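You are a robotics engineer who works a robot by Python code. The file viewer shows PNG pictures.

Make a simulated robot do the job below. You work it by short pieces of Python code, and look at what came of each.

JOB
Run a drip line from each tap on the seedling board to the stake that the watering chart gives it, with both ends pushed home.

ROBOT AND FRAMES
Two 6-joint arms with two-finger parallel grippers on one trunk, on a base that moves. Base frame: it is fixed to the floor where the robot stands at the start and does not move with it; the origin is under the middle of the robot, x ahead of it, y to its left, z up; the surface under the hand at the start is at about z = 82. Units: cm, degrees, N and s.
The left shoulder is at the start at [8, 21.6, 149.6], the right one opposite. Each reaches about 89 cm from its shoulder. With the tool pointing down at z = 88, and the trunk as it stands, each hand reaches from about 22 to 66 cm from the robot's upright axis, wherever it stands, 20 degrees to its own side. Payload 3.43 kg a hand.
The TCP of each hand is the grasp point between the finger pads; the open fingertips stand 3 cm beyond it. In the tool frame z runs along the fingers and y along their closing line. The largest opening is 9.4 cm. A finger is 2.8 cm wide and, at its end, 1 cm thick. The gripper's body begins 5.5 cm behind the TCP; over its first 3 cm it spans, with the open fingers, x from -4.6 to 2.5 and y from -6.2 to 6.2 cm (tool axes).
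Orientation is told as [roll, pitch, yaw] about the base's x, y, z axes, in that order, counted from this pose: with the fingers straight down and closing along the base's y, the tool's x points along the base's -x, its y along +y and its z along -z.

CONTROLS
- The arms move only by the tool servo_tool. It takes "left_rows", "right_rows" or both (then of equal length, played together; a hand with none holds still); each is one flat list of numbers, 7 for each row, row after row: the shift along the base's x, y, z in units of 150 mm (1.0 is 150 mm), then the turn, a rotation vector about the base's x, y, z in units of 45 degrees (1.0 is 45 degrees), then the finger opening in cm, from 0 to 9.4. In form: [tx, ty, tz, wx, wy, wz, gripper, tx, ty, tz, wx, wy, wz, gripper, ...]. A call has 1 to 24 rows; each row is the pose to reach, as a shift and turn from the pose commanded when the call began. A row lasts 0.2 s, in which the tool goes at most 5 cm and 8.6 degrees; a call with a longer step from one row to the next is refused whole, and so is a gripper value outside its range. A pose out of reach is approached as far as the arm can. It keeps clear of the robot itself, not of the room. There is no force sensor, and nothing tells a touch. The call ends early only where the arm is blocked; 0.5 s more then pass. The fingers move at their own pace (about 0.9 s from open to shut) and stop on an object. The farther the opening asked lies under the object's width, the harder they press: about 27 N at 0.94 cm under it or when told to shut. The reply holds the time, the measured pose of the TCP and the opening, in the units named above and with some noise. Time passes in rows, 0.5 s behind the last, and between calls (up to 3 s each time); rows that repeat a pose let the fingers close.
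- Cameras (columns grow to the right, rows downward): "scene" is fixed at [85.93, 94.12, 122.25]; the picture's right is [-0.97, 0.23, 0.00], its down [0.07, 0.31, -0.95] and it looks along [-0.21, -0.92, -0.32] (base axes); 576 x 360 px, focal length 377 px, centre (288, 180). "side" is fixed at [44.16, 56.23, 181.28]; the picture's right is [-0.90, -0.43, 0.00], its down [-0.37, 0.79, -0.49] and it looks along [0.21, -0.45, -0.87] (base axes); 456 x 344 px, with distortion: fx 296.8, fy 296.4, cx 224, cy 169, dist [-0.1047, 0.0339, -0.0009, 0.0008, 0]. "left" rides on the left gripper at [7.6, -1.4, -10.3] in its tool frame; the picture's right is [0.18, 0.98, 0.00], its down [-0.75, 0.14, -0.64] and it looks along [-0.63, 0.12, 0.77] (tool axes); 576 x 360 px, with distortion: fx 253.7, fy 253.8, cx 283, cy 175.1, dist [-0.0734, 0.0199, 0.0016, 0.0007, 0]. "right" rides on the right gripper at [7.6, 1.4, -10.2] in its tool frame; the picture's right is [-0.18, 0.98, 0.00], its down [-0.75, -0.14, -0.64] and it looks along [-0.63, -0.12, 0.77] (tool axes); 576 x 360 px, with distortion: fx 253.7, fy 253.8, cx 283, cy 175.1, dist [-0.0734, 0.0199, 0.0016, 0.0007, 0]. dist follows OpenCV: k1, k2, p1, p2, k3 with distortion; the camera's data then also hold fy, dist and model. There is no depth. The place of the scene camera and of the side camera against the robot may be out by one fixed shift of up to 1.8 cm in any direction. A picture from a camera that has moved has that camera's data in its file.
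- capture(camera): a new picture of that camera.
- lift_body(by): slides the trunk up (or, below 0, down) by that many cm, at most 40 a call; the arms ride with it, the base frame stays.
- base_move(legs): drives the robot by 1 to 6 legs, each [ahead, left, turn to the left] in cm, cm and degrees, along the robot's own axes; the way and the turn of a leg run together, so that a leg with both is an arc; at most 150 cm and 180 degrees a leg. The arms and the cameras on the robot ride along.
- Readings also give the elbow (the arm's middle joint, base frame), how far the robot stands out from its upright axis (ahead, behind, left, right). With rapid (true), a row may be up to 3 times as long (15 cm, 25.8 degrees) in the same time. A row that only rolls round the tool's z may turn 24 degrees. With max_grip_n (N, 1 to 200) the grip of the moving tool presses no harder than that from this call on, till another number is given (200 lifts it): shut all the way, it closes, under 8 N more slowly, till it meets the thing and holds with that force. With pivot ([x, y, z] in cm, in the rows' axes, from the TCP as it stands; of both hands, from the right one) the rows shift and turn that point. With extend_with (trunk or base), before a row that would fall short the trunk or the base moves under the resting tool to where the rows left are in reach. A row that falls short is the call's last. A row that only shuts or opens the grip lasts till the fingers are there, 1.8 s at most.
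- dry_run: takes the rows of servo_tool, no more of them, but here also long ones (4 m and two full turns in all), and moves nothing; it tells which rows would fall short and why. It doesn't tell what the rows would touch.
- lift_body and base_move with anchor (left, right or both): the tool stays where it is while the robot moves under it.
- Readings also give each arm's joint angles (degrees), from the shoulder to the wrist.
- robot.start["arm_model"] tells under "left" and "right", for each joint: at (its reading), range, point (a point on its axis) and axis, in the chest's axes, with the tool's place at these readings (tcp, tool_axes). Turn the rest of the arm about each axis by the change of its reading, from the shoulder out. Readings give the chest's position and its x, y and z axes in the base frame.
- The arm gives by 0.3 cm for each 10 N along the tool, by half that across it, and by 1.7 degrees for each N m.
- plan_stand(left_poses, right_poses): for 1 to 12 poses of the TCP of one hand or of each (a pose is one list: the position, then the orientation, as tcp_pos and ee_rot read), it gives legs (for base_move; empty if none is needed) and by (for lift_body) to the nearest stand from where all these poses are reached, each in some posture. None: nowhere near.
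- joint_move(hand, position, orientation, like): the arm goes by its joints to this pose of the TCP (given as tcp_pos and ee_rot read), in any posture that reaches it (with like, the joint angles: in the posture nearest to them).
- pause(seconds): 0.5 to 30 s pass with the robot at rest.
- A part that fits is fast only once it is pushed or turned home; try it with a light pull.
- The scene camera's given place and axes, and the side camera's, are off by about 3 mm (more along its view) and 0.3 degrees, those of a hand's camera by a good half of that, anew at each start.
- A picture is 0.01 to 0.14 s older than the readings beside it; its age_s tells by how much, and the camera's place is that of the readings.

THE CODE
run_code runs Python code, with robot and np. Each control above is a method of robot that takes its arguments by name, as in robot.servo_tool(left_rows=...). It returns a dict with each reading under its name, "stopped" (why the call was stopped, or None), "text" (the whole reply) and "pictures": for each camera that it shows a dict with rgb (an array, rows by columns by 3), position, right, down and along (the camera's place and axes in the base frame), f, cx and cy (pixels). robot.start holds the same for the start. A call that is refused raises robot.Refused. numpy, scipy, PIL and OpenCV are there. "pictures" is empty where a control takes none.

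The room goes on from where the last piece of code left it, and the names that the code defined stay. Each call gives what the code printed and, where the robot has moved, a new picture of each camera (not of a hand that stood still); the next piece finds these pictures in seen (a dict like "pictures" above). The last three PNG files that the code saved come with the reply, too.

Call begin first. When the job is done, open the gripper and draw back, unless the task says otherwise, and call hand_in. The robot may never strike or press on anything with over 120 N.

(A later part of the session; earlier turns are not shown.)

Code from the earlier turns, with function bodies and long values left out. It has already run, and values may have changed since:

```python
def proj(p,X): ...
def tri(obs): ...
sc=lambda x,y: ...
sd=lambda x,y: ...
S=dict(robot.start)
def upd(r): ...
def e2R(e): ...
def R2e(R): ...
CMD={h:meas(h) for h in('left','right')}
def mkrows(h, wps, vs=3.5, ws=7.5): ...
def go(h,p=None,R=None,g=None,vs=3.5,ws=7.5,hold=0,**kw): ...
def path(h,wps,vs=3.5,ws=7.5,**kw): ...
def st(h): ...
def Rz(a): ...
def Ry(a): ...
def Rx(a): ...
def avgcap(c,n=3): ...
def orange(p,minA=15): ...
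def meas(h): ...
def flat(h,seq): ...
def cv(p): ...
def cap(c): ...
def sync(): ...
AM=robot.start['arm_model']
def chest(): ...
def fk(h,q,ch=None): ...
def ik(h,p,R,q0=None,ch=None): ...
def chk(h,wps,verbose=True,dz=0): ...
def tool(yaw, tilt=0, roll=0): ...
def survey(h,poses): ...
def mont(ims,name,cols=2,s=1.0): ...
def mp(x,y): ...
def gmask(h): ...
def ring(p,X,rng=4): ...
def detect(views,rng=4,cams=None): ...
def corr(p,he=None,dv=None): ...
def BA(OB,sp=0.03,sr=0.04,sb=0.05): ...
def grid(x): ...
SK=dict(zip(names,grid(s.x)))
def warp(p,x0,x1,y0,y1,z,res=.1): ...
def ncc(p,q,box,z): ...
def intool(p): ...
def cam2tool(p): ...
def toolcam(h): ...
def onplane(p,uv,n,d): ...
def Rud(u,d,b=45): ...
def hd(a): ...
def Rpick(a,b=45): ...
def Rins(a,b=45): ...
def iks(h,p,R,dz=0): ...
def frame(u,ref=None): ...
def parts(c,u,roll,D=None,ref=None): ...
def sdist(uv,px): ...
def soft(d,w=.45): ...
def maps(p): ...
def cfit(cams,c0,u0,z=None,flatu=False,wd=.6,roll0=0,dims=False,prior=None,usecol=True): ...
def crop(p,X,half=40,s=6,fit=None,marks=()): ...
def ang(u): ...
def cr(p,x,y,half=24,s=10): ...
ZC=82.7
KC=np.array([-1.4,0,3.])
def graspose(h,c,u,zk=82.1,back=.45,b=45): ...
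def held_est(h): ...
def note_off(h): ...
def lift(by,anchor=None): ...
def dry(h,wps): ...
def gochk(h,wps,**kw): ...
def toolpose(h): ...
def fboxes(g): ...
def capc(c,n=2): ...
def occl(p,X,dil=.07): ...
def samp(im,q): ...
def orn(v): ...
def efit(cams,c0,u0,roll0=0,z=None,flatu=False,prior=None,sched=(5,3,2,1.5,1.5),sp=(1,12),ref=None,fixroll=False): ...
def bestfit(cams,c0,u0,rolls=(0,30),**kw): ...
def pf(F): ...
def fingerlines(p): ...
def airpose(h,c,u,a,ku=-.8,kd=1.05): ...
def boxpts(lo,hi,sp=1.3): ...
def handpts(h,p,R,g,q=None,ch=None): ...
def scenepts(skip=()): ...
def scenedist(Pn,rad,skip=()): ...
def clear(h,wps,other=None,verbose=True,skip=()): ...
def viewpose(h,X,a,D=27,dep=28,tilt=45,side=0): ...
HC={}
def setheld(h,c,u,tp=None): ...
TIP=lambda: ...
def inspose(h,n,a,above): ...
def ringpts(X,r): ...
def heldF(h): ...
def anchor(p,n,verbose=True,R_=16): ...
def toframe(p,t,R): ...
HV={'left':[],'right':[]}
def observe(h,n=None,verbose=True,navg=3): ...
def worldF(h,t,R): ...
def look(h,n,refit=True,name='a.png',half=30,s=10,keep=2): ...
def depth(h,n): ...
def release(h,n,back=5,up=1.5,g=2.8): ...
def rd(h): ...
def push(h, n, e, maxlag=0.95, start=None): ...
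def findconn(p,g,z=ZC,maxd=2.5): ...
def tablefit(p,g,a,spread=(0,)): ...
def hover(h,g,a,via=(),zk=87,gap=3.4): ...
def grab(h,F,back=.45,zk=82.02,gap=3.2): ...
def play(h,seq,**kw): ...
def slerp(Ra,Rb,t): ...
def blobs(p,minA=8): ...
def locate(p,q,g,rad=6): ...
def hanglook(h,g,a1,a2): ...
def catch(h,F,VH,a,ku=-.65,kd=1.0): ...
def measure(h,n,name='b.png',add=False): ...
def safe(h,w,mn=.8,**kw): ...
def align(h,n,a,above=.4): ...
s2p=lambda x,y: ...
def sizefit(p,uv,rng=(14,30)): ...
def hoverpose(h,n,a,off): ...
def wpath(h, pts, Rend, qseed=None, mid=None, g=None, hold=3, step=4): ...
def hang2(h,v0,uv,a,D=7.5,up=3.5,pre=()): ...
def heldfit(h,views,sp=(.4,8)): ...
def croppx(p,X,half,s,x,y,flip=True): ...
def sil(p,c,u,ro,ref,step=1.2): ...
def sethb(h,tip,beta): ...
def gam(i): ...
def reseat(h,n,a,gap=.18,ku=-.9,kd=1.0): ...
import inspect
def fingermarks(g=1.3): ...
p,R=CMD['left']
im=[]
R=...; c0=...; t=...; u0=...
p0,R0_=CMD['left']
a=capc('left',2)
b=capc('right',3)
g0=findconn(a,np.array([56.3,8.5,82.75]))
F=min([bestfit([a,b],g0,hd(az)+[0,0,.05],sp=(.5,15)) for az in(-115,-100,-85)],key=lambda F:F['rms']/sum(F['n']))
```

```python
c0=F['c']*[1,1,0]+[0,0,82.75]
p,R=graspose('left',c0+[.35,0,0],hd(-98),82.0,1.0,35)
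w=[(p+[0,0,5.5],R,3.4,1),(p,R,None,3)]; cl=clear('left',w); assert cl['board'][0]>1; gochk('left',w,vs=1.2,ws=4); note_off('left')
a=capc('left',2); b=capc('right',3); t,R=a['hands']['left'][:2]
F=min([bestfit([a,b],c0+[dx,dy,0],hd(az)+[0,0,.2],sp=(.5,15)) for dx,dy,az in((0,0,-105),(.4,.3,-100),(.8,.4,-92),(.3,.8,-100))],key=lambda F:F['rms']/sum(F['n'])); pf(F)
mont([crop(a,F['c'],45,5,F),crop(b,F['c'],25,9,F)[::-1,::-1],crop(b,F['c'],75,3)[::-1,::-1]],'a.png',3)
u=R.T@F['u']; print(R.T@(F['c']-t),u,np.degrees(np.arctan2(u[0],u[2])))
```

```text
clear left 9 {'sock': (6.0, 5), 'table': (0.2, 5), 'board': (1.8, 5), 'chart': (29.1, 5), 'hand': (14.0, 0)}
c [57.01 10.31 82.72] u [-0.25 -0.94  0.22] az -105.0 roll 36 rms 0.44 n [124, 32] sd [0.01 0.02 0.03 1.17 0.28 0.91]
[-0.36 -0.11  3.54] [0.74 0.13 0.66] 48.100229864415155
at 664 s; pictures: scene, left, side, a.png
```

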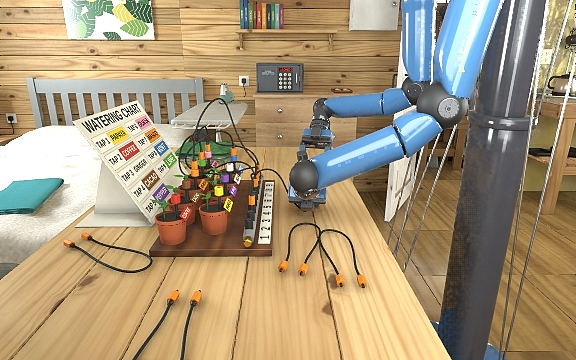

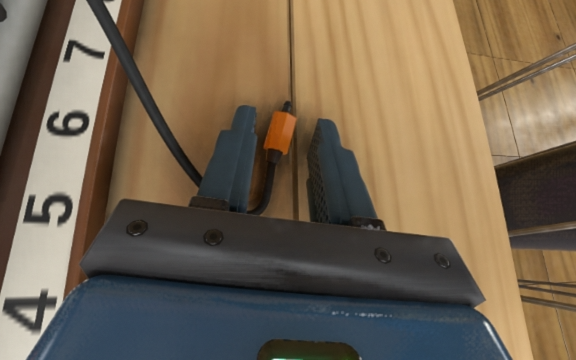

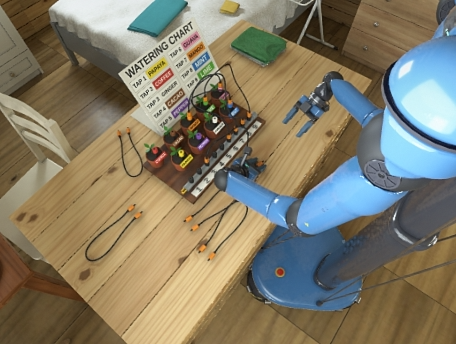

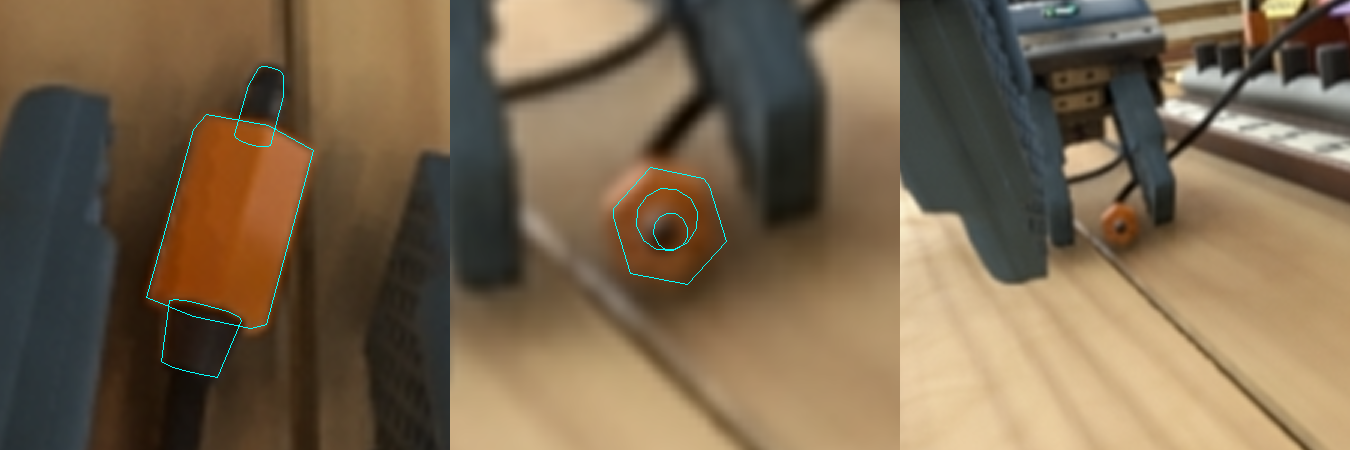

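```python
c0,u0=F['c'],F['u']; im=[]
bv=np.array([np.sin(np.radians(35)),0,np.cos(np.radians(35))]); bk=1.0
for k in range(3):
    go('left',CMD['left'][0]+(bk-.55)*hd(-98),vs=.4,hold=3)
    a=capc('left',2); b=capc('right',2); t,R=a['hands']['left'][:2]
    F=min([bestfit([a,b],c0+d*hd(-98),u0,sp=(.3,8)) for d in(0,.3)],key=lambda F:F['rms']/sum(F['n'])); c0,u0=F['c'],F['u']
    cl=R.T@(c0-t); ul=R.T@u0; bk=(cl-KC)@bv
    print(cl,round(np.degrees(np.arctan2(ul[0],ul[2])),1),'back',round(bk,2),F['n']); im.append(gam(crop(a,t+R@[-.4,0,2.9],40,6,F))[::-1,::-1])
    if bk<.68: break
mont(im,'a.png',3)
```

```text
[-0.33 -0.01  2.83] 57.1 back 0.47 [46, 23]
at 665 s; pictures: scene, left, side, a.png
```

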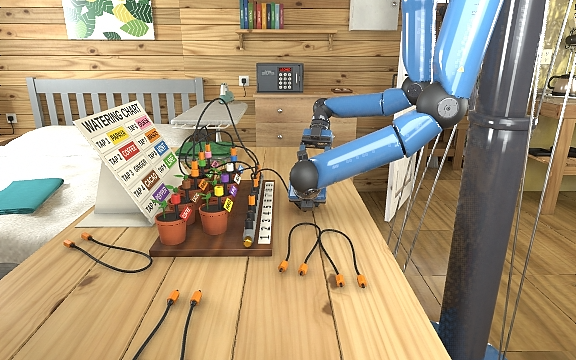

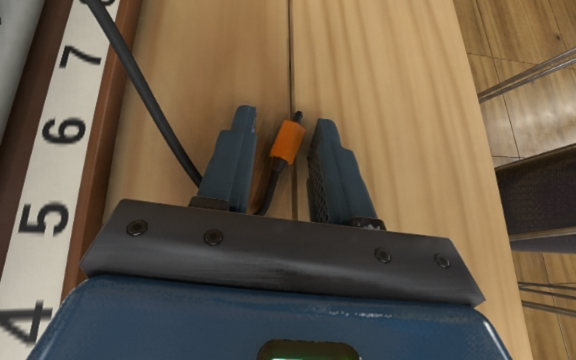

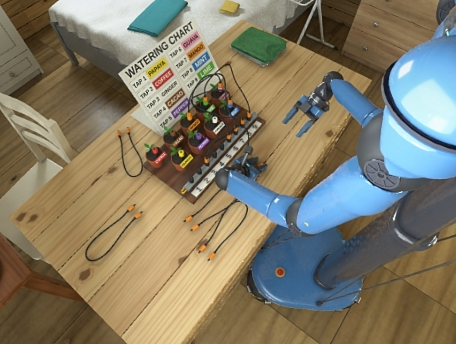

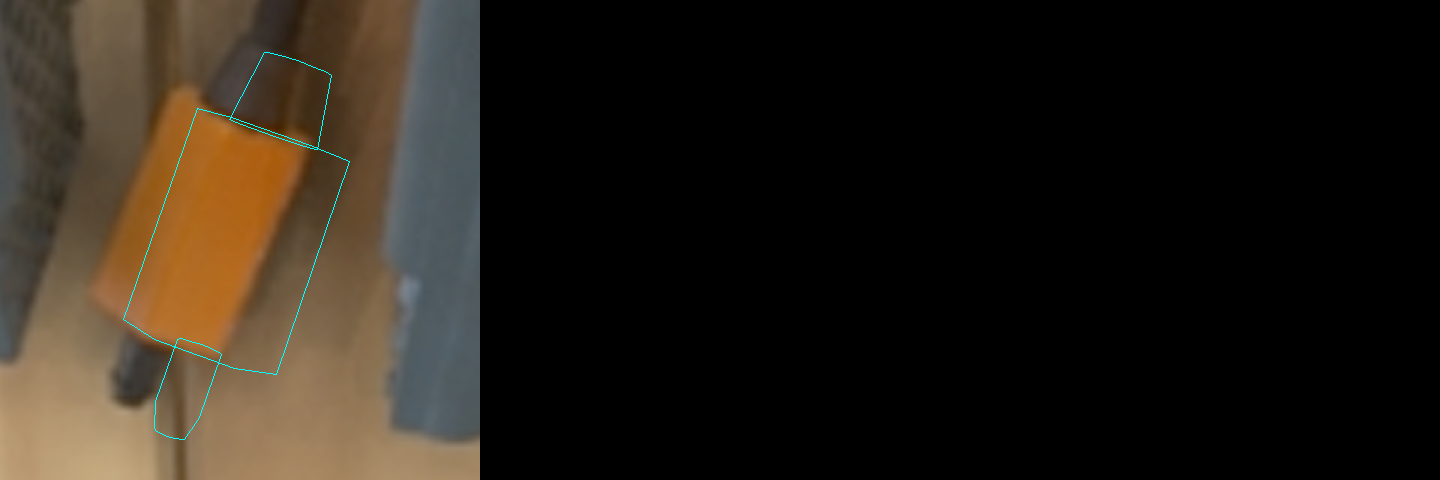

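```python
F=bestfit([a,b],c0+.35*hd(172),hd(-114)+[0,0,.22],sp=(.4,10)); pf(F); cl=R.T@(F['c']-t); ul=R.T@F['u']; print(cl,np.degrees(np.arctan2(ul[0],ul[2])),(cl-KC)@bv)
go('left',CMD['left'][0]+.15*hd(82),hold=2)
go('left',g=0,hold=1); print(S['left_finger_gap'])
go('left',CMD['left'][0]+[0,0,4],vs=1.5,hold=2); note_off('left')
sethb('left',np.array([1.1,0,4.2]),49)
F=measure('left',None); c,u=HC['left']; print('Pz',c[2]+1.11*u[2]-.68*u[0])
```

```text
c [56.43 10.39 82.85] u [-0.37 -0.9   0.23] az -112.1 roll 23 rms 0.32 n [125, 33] sd [0.01 0.01 0.02 0.85 0.23 0.76]
[-0.55  0.43  2.92] 49.077557090274354 0.42472692673086976
1.27
held left c [-0.29  0.04  2.96] beta 47.5 uy 0.3 tip [1.2  0.05 4.32] roll 23 rms 0.48 [49, 24] [0.01 0.01 0.02 0.24 0.75 3.7 ]
Pz 3.2091151272400777
at 668 s; pictures: scene, left, side, b.png
```

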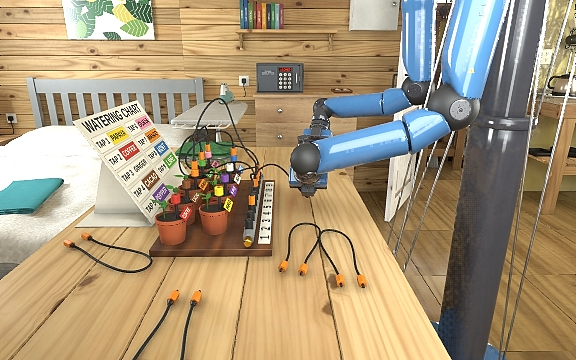

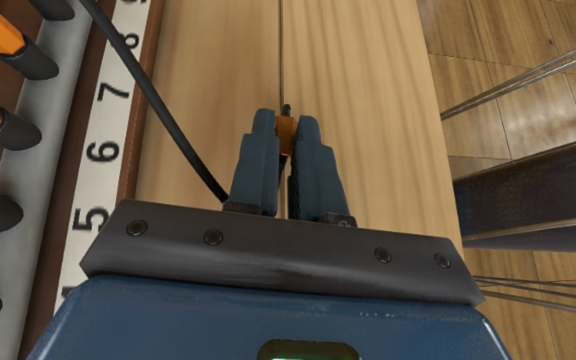

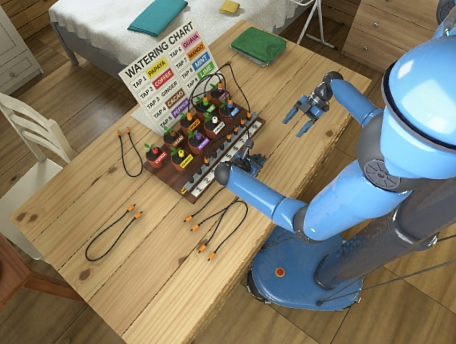

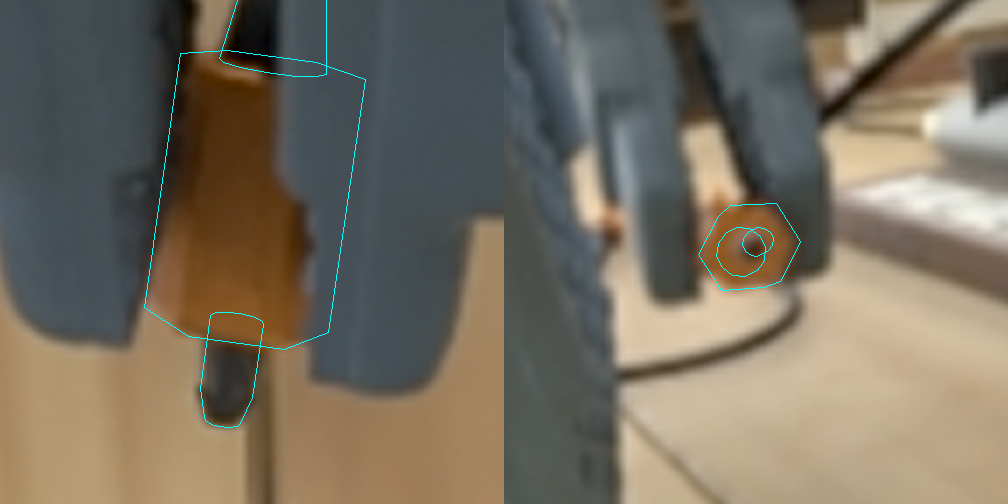

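```python
safe('right',[([60,-20,99],Rins(62),None),([61,-16,107],Rins(55),1.5)])
X=np.array([66,19,99.]); pl,Rl=inspose('left','white',-70,0); pl=pl+X-[0,0,1]-SK['white']
go('left',CMD['left'][0]+[0,0,4],vs=2)
w=wpath('left',[[59,15,98],pl],Rl,mid=[35,-105,0]); print(S['left_joint angles']); chk('left',w); clear('left',w); print(dry('left',w)['text'][:200])
```

```text
clear right 11 {'sock': (12.5, 0), 'table': (6.7, 0), 'board': (8.7, 0), 'chart': (32.3, 6), 'hand': (16.6, 0)}
[-7.6, -2.8, 0.0, 84.9, 55.1, -85.4, 83.6]
chk left n 21 worst margin 10.3 (11, array([ -10.,    4.,    0.,   97.,   35., -105.,   -0.])) end q [  3.  -3.   0. 105.  45. -86. -70.] elbow z 112.8 jump 12
clear left 33 {'sock': (7.9, 0), 'table': (8.4, 0), 'board': (9.5, 0), 'chart': (30.8, 1), 'hand': (25.4, 17)}
every row is in reach
at 671 s; pictures: scene, right, left, side
```

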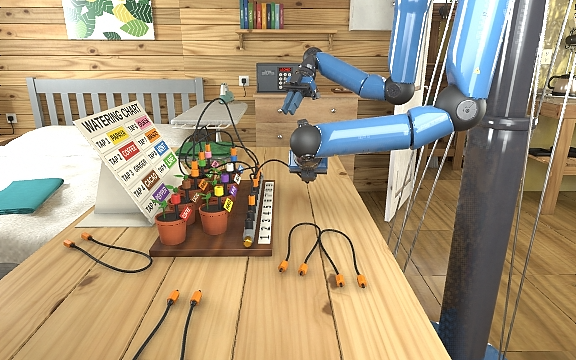

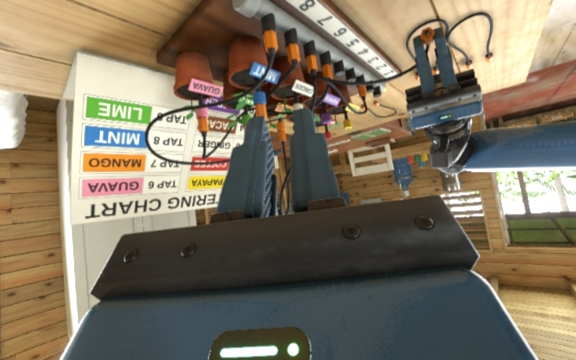

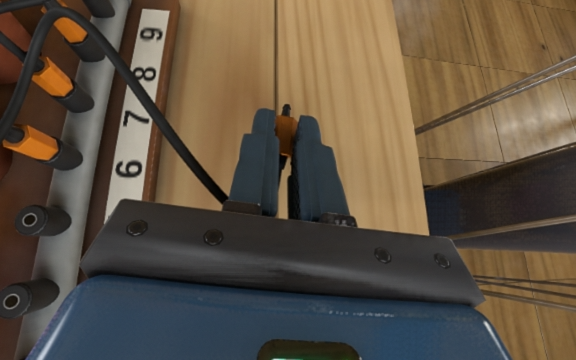

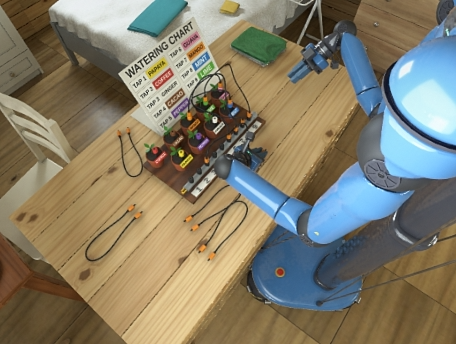

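```python
gochk('left',w); note_off('left')
p,R=viewpose('right',X,66,24,24,tilt=53); safe('right',[([61,-12,107],Rins(55),None),(p,R,None,2)])
F=measure('left',None); c,u=HC['left']; print('Pz',c[2]+1.11*u[2]-.68*u[0])
```

```text
clear right 13 {'sock': (15.5, 4), 'table': (22.0, 0), 'board': (20.6, 2), 'chart': (36.6, 10), 'hand': (7.6, 10)}
held left c [-0.3   0.03  2.98] beta 46.9 uy -0.3 tip [1.17 0.02 4.36] roll 35 rms 0.49 [46, 68] [0.01 0.01 0.01 0.24 0.56 2.2 ]
Pz 3.2438601277406134
at 680 s; pictures: scene, right, left, side, b.png
```

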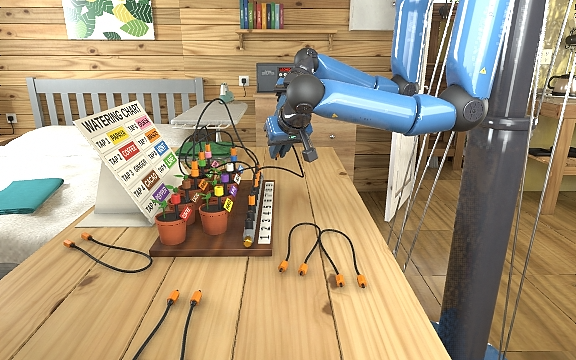

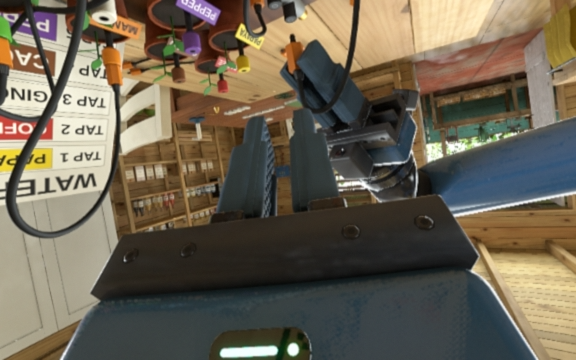

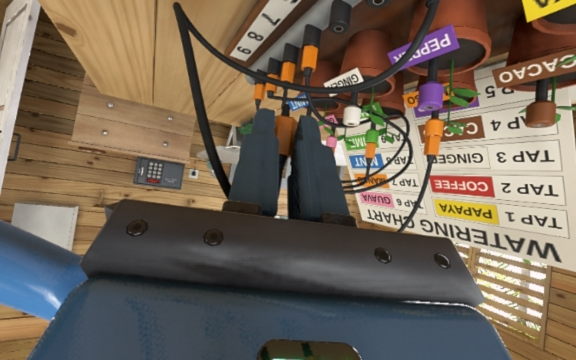

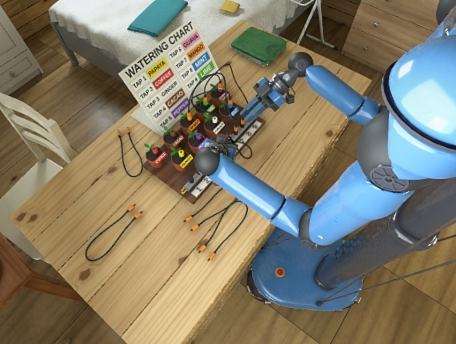

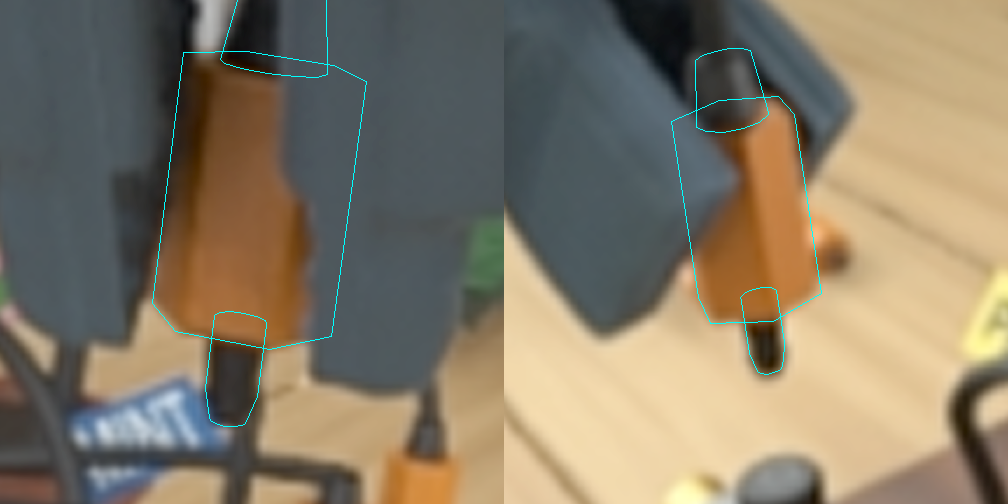

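```python
p,R=viewpose('right',SK['white']+[0,0,1],22,29,26,tilt=48); safe('right',[([63,2,106],Rins(35),None),(p,R,None,2)])
p,R=inspose('left','white',-72,1.5)
safe('left',[([70,22,104],R,None),(p+[0,0,2.5],R,None),(p,R,None,3)],mn=.5,vs=2.5)
e,W,ab=look('left','white',half=30,s=8)
```

```text
clear right 9 {'sock': (11.9, 6), 'table': (21.0, 4), 'board': (19.3, 4), 'chart': (33.2, 6), 'hand': (8.7, 0)}
clear left 13 {'sock': (2.6, 9), 'table': (14.8, 9), 'board': (13.0, 9), 'chart': (19.9, 9), 'hand': (5.5, 9)}
held left c [-0.29  0.03  2.97] beta 47.0 uy -0.2 tip [1.17 0.02 4.34] roll 36 rms 0.47 [47, 41, 67] [0.01 0.01 0.01 0.22 0.45 1.64]
tip-socket [-0.07 -0.05  1.46] axis [-0.4 -0.1] tool-cmd [-0.06 -0.05 -0.03] anch 1 1
at 686 s; pictures: scene, right, left, side, a.png
```

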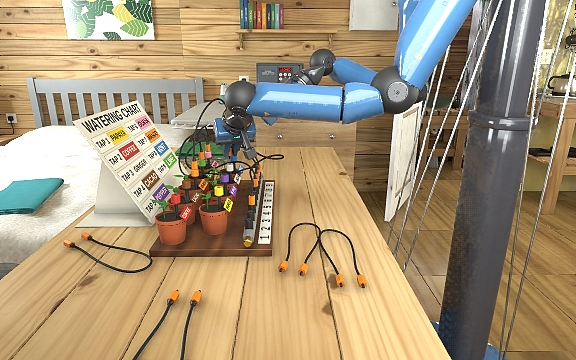

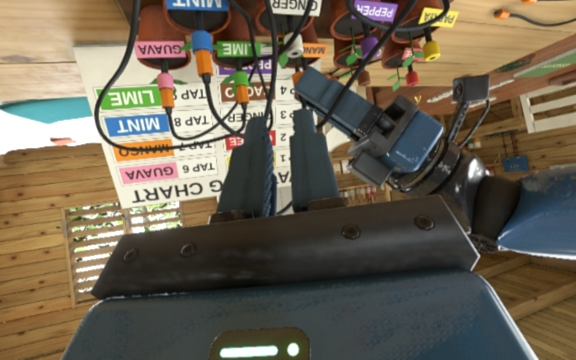

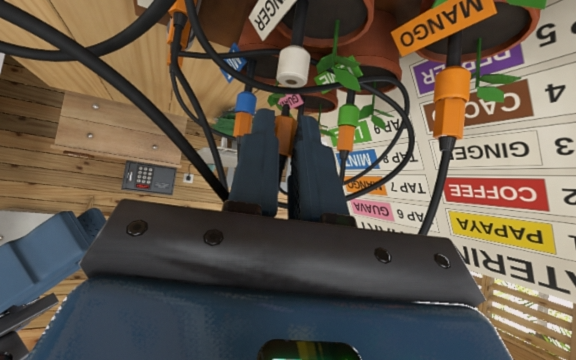

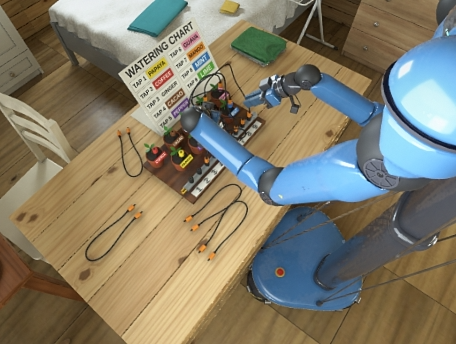

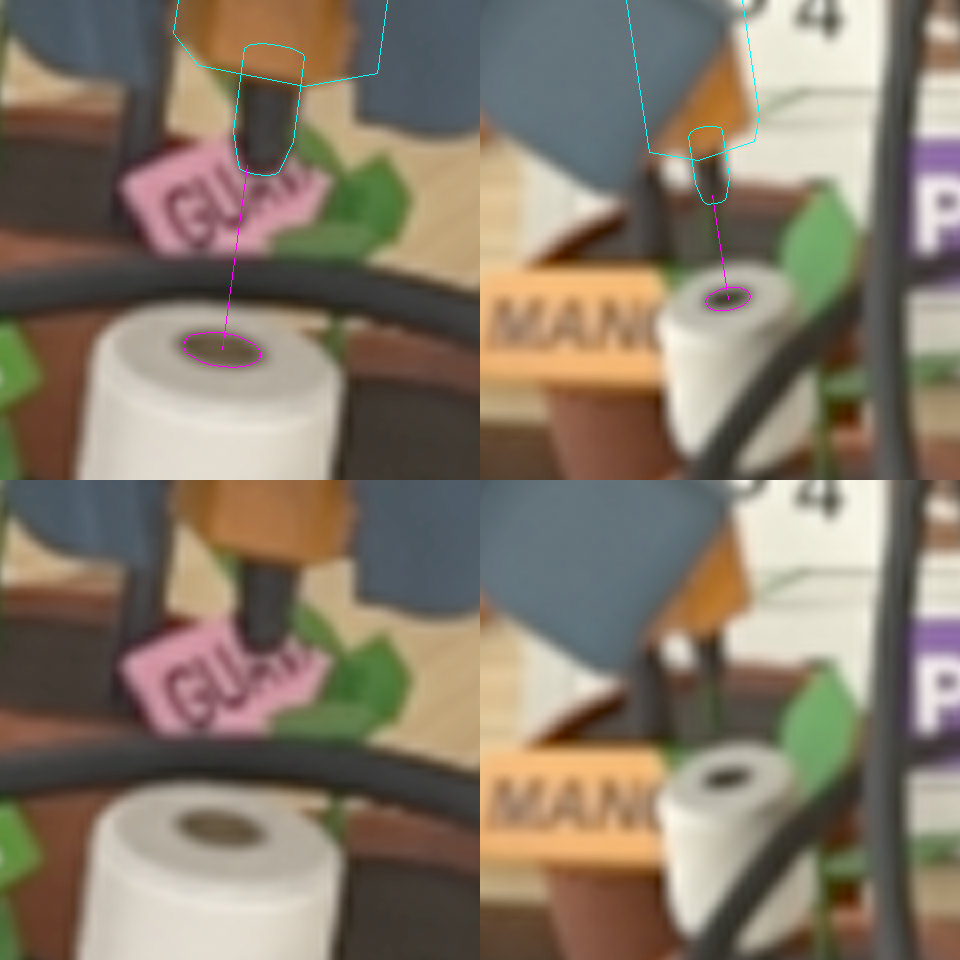

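```python
p,R=inspose('left','white',-72,.4); go('left',p-np.array([e[0],e[1],0])*.5,R,vs=.6,hold=3); note_off('left')
e,W,ab=look('left','white',half=26,s=8)
```

```text
held left c [-0.29  0.03  2.97] beta 46.8 uy -0.2 tip [1.17 0.02 4.34] roll 35 rms 0.45 [42, 41, 67] [0.01 0.01 0.01 0.25 0.46 1.7 ]
tip-socket [-0.07 -0.05  0.33] axis [-0.4 -0.3] tool-cmd [-0.07 -0.08 -0.08] anch 2 2
at 692 s; pictures: scene, left, side, a.png
```

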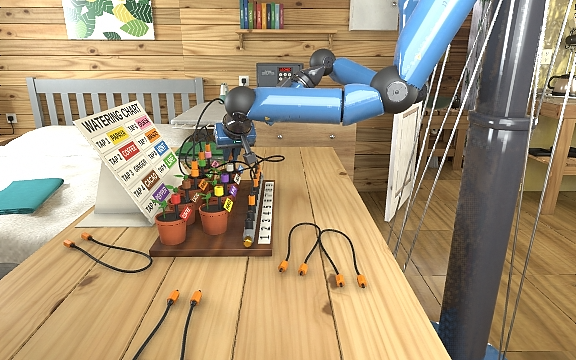

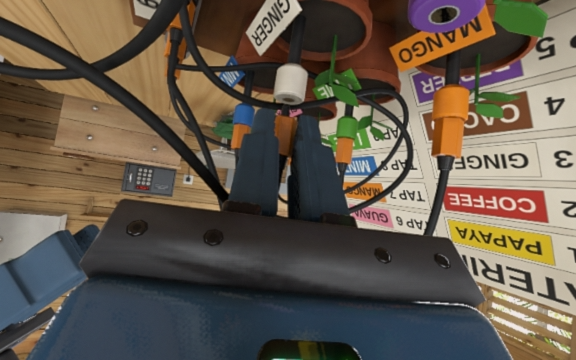

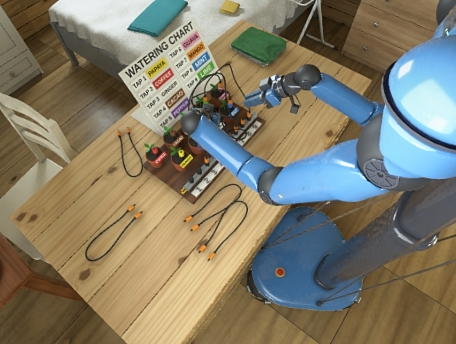

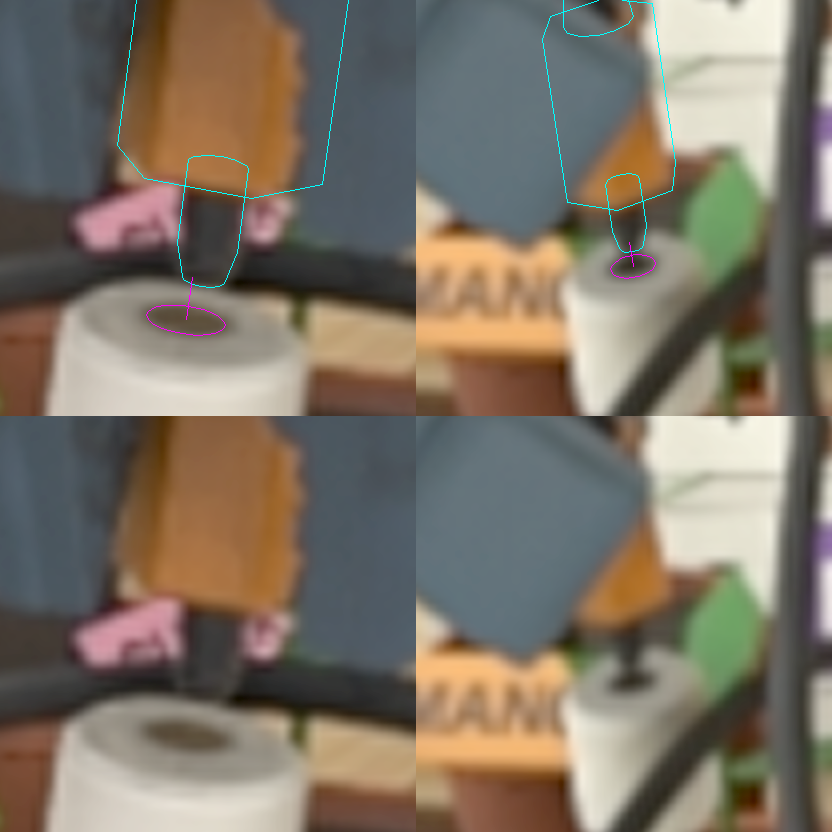

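```python
print(push('left','white',e))
```

```text
cmd depth 0.55 real 0.35 lag [-0.01 -0.05  0.2 ] gap 1.27
cmd depth 1.15 real 0.60 lag [ 0.04 -0.06  0.55] gap 1.27
cmd depth 1.45 real 0.96 lag [ 0.   -0.06  0.49] gap 1.27
cmd depth 1.60 real 0.95 lag [-0.03 -0.06  0.65] gap 1.27
cmd depth 0.68 real 0.97 lag [-0.   -0.13 -0.29] gap 1.27
cmd depth 0.95 real 0.94 lag [ 0.1  -0.1   0.01] gap 1.27
True
at 701 s; pictures: scene, left, side, b.png
```

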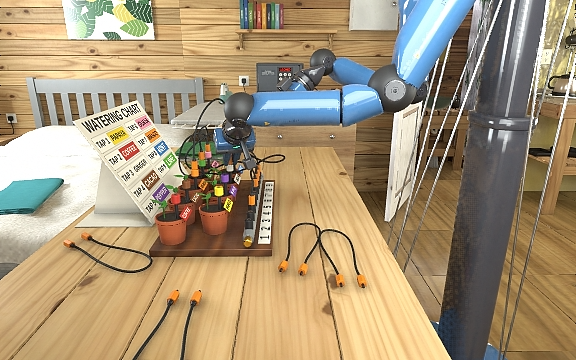

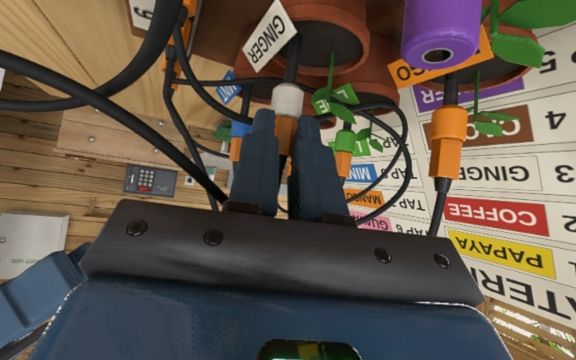

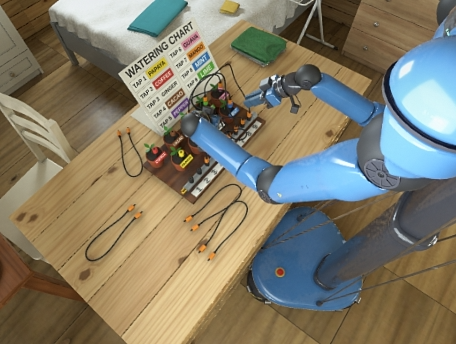

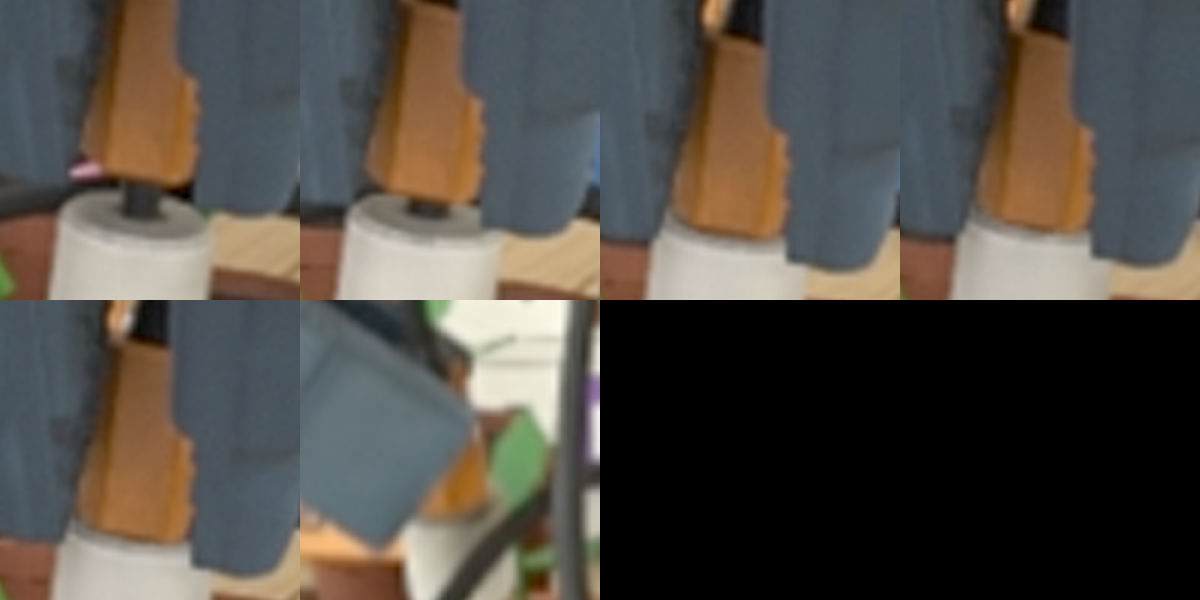

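```python
release('left','white',3,3)
a=capc('right',2); im=[gam(crop(a,SK['white']+[0,0,1],30,7))[::-1,::-1]]
p,R=CMD['left']; safe('left',[(p+[-2.5,7,4],R,None,2)],mn=.5,vs=2)
a=capc('right',2); im.append(gam(crop(a,SK['white']+[0,0,1],30,7))[::-1,::-1]); a=capc('left',2); im.append(gam(crop(a,SK['white']+[0,0,1],30,7))[::-1,::-1])
mont(im,'a.png',3)
p,R=CMD['right']; d=R[:,2]; safe('right',[(p-5*d,R,None,1)],vs=2)
```

```text
clear left 6 {'sock': (4.6, 0), 'table': (16.4, 0), 'board': (14.6, 0), 'chart': (21.4, 0), 'hand': (9.8, 0)}
clear right 3 {'sock': (14.2, 0), 'table': (23.8, 0), 'board': (22.0, 0), 'chart': (35.6, 0), 'hand': (14.9, 0)}
at 706 s; pictures: scene, right, left, side, a.png
```

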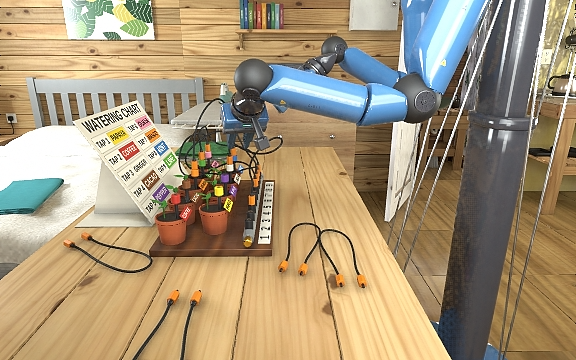

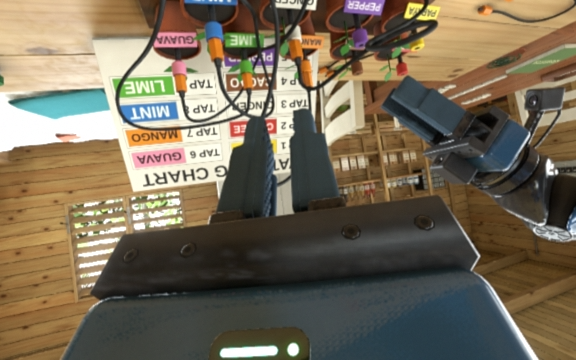

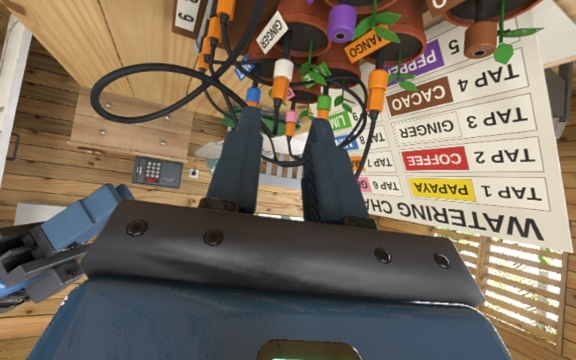

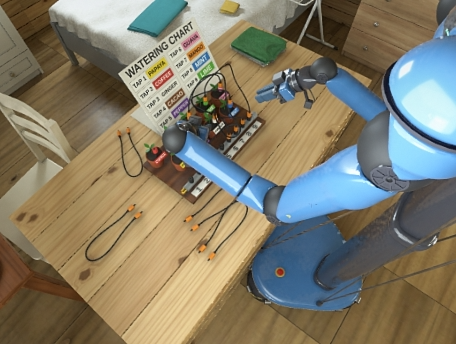

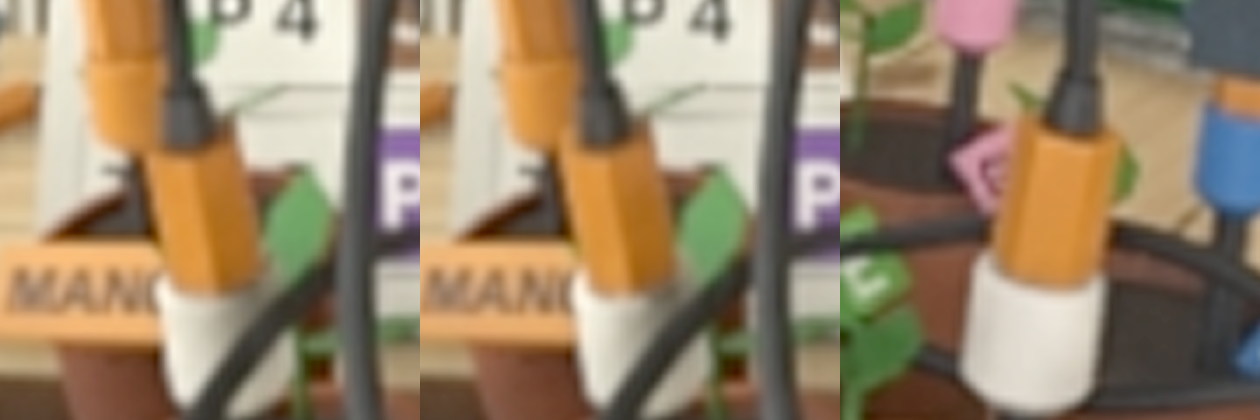

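```python
p,R=viewpose('left',np.array([70,17,92.]),-75,30,35,tilt=40)
safe('left',[(CMD['left'][0]+[-3,6,3],CMD['left'][1],None),(p,R,5,2)],vs=2.5)
a=capc('left',2); b=capc('right',2); s=capc('scene',3); d=capc('side',3)
X=np.array([70,17,94.])
mont([gam(crop(a,X,140,2))[::-1,::-1],gam(crop(b,X,140,2))[::-1,::-1],crop(s,X,70,4),crop(d,X,56,5)],'a.png',2)
```

```text
clear left 7 {'sock': (9.2, 0), 'table': (20.4, 0), 'board': (18.6, 0), 'chart': (26.1, 0), 'hand': (17.7, 0)}
at 707 s; pictures: scene, left, side, a.png
```

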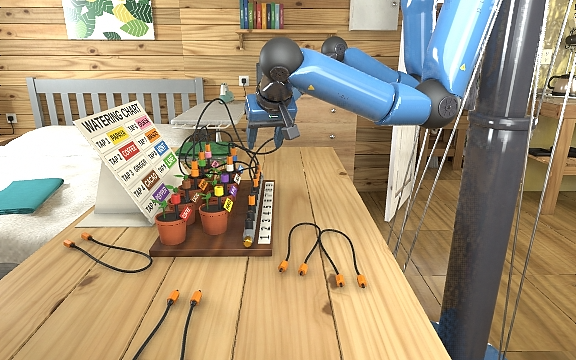

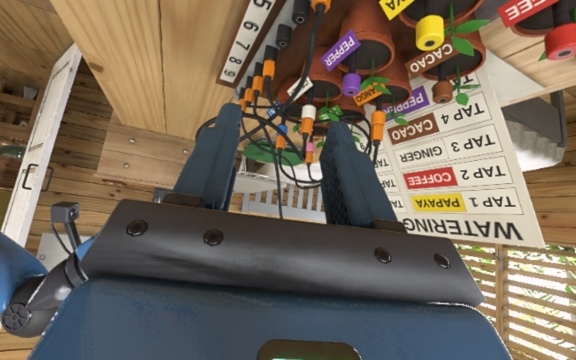

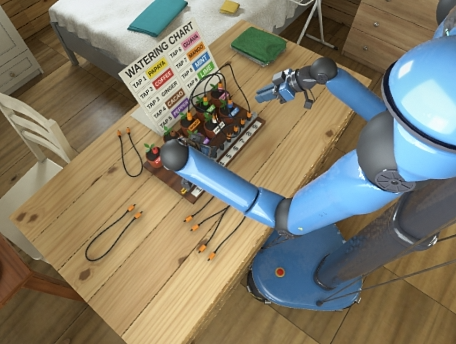

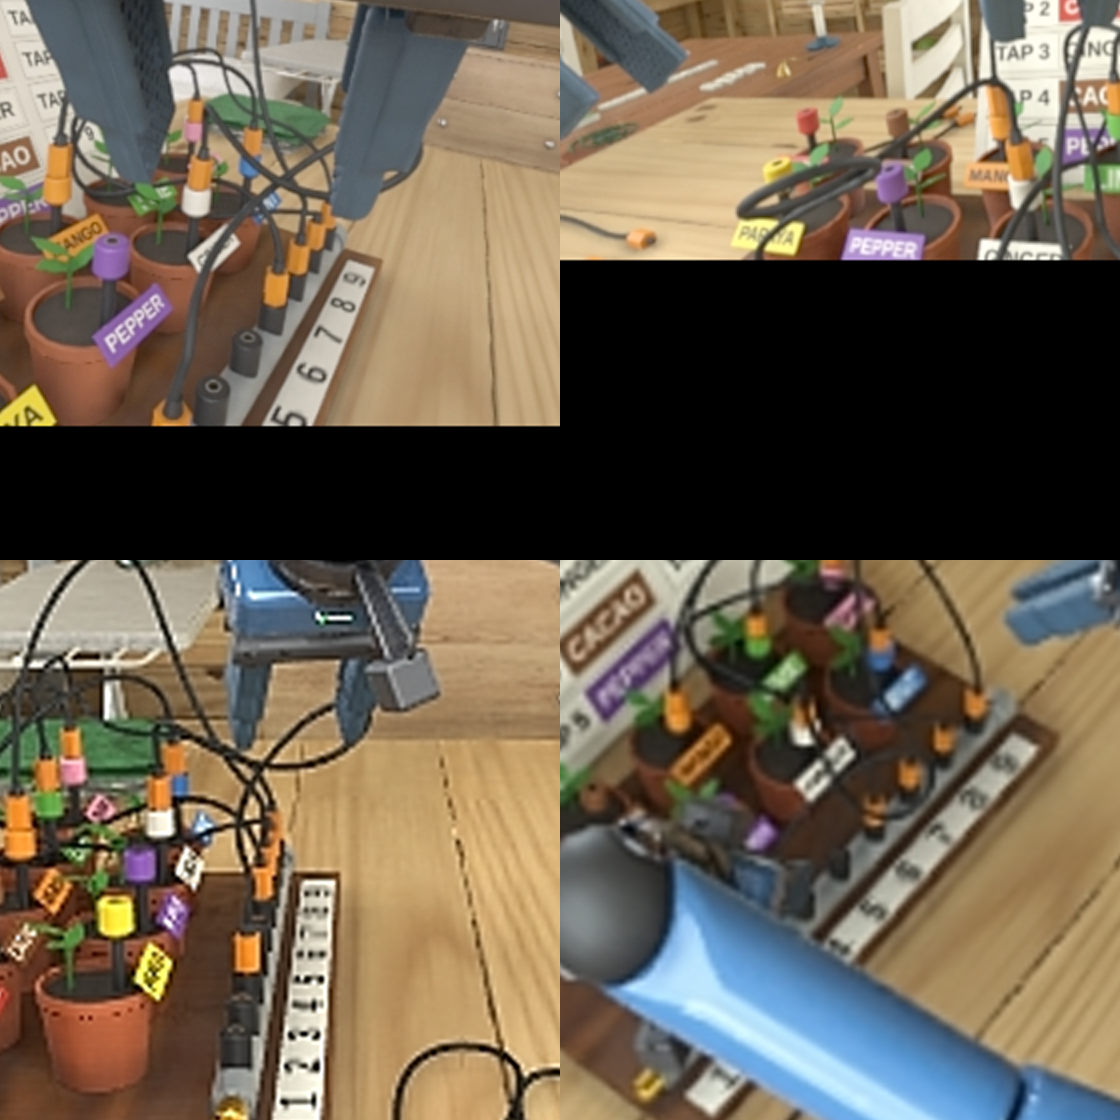

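```python
print(S['left_joint angles'],S['right_joint angles'])
for g in([65.1,43.5],[61.2,45.3],[54,49],[50,50]):
    for h in('right','left'):
        p,R=graspose(h,g,hd(90),82)
        try: print(h,g); iks(h,p,R)
        except Exception as ex: print(ex)
```

```text
[12.1, 7.3, 0.0, 104.5, 41.7, -105.0, -73.3] [-16.0, -16.5, 0.0, 133.0, 4.3, -68.6, -5.5]
right [65.1, 43.5]
left [65.1, 43.5]
right [61.2, 45.3]
left [61.2, 45.3]
right [54, 49]
left [54, 49]
right [50, 50]
left [50, 50]
at 707 s; pictures: none, as the robot has not moved
```

```python
for g in([65.1,43.5],[61.2,45.3],[54,49],[50,50]):
    for h in('right','left'):
        p,R=graspose(h,g,hd(90),82)
        for dz in(0,-10): print(h,g,dz,iks(h,p,R,dz))
print(AM['left']['range'])
```

```text
right [65.1, 43.5] 0 []
right [65.1, 43.5] -10 [([-44.0, 35.0, 0.0, 40.0, 43.0, -49.0, 112.0], 38)]
left [65.1, 43.5] 0 [([-9.0, 11.0, 0.0, 58.0, -45.0, -81.0, -69.0], 34), ([-9.0, 11.0, 0.0, 58.0, 135.0, 81.0, 111.0], 29)]
left [65.1, 43.5] -10 [([-9.0, 6.0, 0.0, 84.0, -45.0, -96.0, -83.0], 19), ([-9.0, 6.0, 0.0, 84.0, 135.0, 96.0, 97.0], 19)]
right [61.2, 45.3] 0 []
right [61.2, 45.3] -10 [([-48.0, 31.0, 0.0, 47.0, 39.0, -48.0, 119.0], 45)]
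left [61.2, 45.3] 0 [([-7.0, 4.0, 0.0, 67.0, -45.0, -82.0, -72.0], 33), ([-7.0, 4.0, 0.0, 67.0, 135.0, 82.0, 108.0], 29)]
left [61.2, 45.3] -10 [([-7.0, -1.0, 0.0, 91.0, -45.0, -95.0, -85.0], 20), ([-7.0, -1.0, 0.0, 91.0, 135.0, 95.0, 95.0], 20)]
right [54, 49] 0 []
right [54, 49] -10 [([-57.0, 27.0, 0.0, 53.0, 33.0, -45.0, 131.0], 41)]
left [54, 49] 0 [([-1.0, -8.0, 0.0, 80.0, -46.0, -78.0, -76.0], 37), ([-1.0, -8.0, 0.0, 80.0, 134.0, 78.0, 104.0], 30)]
left [54, 49] -10 [([-1.0, -13.0, 0.0, 103.0, -45.0, -91.0, -89.0], 24), ([-1.0, -13.0, 0.0, 103.0, 135.0, 91.0, 91.0], 24)]
right [50, 50] 0 []
right [50, 50] -10 [([-62.0, 24.0, 0.0, 57.0, 29.0, -44.0, 138.0], 34)]
left [50, 50] 0 [([1.0, -14.0, 0.0, 86.0, -47.0, -76.0, -77.0], 39), ([1.0, -14.0, 0.0, 86.0, 133.0, 76.0, 103.0], 31)]
left [50, 50] -10 [([1.0, -19.0, 0.0, 108.0, -45.0, -89.0, -90.0], 26)]
[[-107.0, 107.0], [-66.0, 124.0], [0.0, 0.0], [2.0, 147.0], [-164.0, 164.0], [-115.0, 115.0], [-172.0, 172.0]]
at 707 s; pictures: none, as the robot has not moved
```

```python
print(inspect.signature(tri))
def unc(p,X,half,s,xy,flip):
    u=proj(p,X); x0=int(round(u[0]))-half; y0=int(round(u[1]))-half
    x,y=xy
    if flip: x=2*half*s-1-x; y=2*half*s-1-y
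    return np.array([(x+.5)/s-.5+x0,(y+.5)/s-.5+y0])
ua=unc(a,X,140,2,(418,160),True); ub=unc(b,X,140,2,(742-560,210),True); us=unc(s,X,70,4,(368,718-560),False)
print(ua,ub,us)
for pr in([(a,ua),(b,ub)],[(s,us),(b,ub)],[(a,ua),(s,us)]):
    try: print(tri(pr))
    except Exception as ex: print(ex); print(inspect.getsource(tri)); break
```

```text
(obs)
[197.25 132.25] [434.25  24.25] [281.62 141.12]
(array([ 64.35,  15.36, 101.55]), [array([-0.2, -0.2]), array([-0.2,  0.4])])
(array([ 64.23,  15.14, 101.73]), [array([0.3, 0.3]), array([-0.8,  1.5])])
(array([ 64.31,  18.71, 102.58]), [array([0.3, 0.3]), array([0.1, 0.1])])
at 707 s; pictures: none, as the robot has not moved
```

```python
p,R=graspose('left',[61.2,45.3],hd(90),87)
w=wpath('left',[[61,40,104],p+[0,0,6]],R,g=3.4,hold=0); chk('left',w); cl=clear('left',w)
if min(v[0] for v in cl.values())>2:
    F=hover('left',np.array([61.2,45.3,82.7]),90,via=w)
```

```text
chk left n 12 worst margin 10.8 (0, array([  12.,    5.,    0.,  109.,   35., -104.,  -74.])) end q [ -7.  -1.   0.  93. -45. -97. -87.] elbow z 112.7 jump 12
clear left 16 {'sock': (10.1, 15), 'table': (11.2, 15), 'board': (11.2, 15), 'chart': (32.1, 0), 'hand': (17.4, 15)}
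clear left 23 {'sock': (5.8, 19), 'table': (5.2, 19), 'board': (6.4, 19), 'chart': (30.3, 19), 'hand': (17.4, 15)}
c [60.86 44.89 82.7 ] u [0.28 0.96 0.  ] az 73.9 roll 40 rms 0.3 n [98] sd [ 0.01  0.01  1.   12.    0.42  1.3 ]
at 711 s; pictures: scene, left, side, a.png
```

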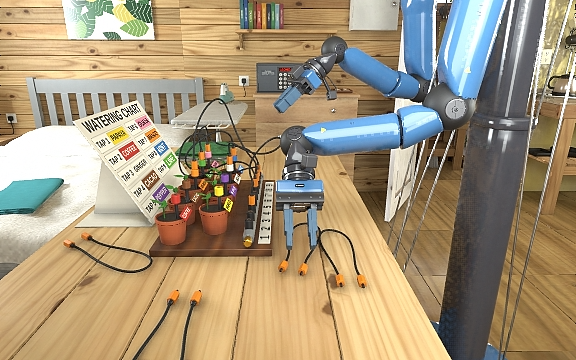

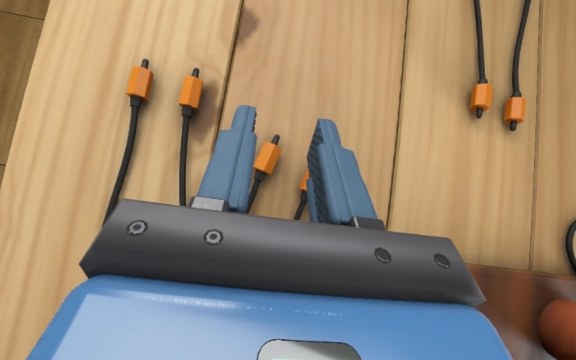

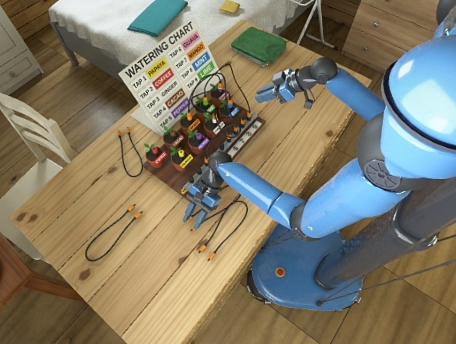

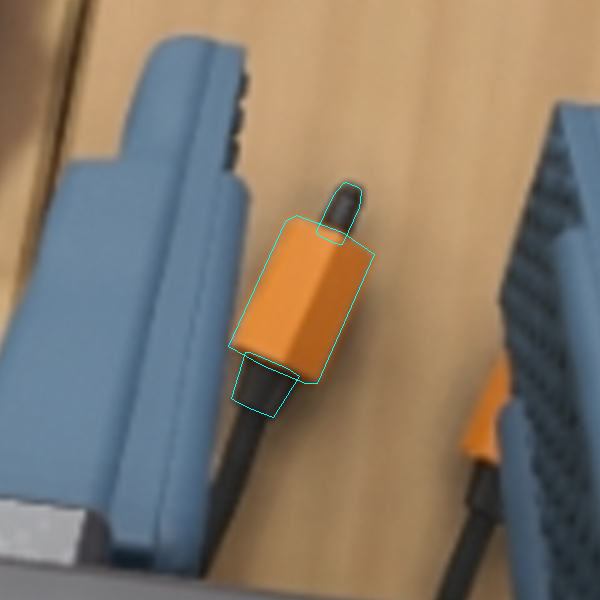

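```python
def grab(h,F,back=.52,zk=81.97,gap=3.0,b=42):
    p,R=graspose(h,F['c'],F['u'],83.6,back,b); w=[(p,R,gap,3)]; cl=clear(h,w); assert min(v[0] for v in cl.values())>.6
    gochk(h,w,vs=2); note_off(h)
    c=capc(h,2); F=bestfit([c],F['c'],F['u'],z=ZC,flatu=True); pf(F); ims=[crop(c,F['c'],45,4,F)]
    p,R=graspose(h,F['c'],F['u'],zk,back,b); go(h,p,R,vs=1,hold=2); ims.append(crop(capc(h,1),F['c'],45,4,F))
    setheld(h,F['c'],F['u']); HC[h][0][1]=0
    go(h,g=0,hold=1); ims.append(crop(capc(h,1),F['c'],45,4,F)); go(h,p+[0,0,5],vs=2,hold=1); ims.append(cr(capc(h,1),283,140,45,4))
    mont(ims,'a.png',4); print('gap',S[h+'_finger_gap'],HC[h]); HV[h]=[]
def Pz(h): c,u=HC[h]; return round(c[2]+1.11*u[2]-.68*u[0],2)
grab('left',F,gap=2.8)
```

```text
clear left 6 {'sock': (5.7, 0), 'table': (1.8, 2), 'board': (3.5, 2), 'chart': (30.6, 0), 'hand': (19.7, 0)}
c [60.71 45.   82.7 ] u [0.28 0.96 0.  ] az 74.0 roll 41 rms 0.29 n [116] sd [ 0.    0.01  1.   12.    0.26  1.19]
gap 1.44 (array([-0.51,  0.  ,  2.9 ]), array([0.67, 0.  , 0.74]))
at 716 s; pictures: scene, left, side, a.png
```

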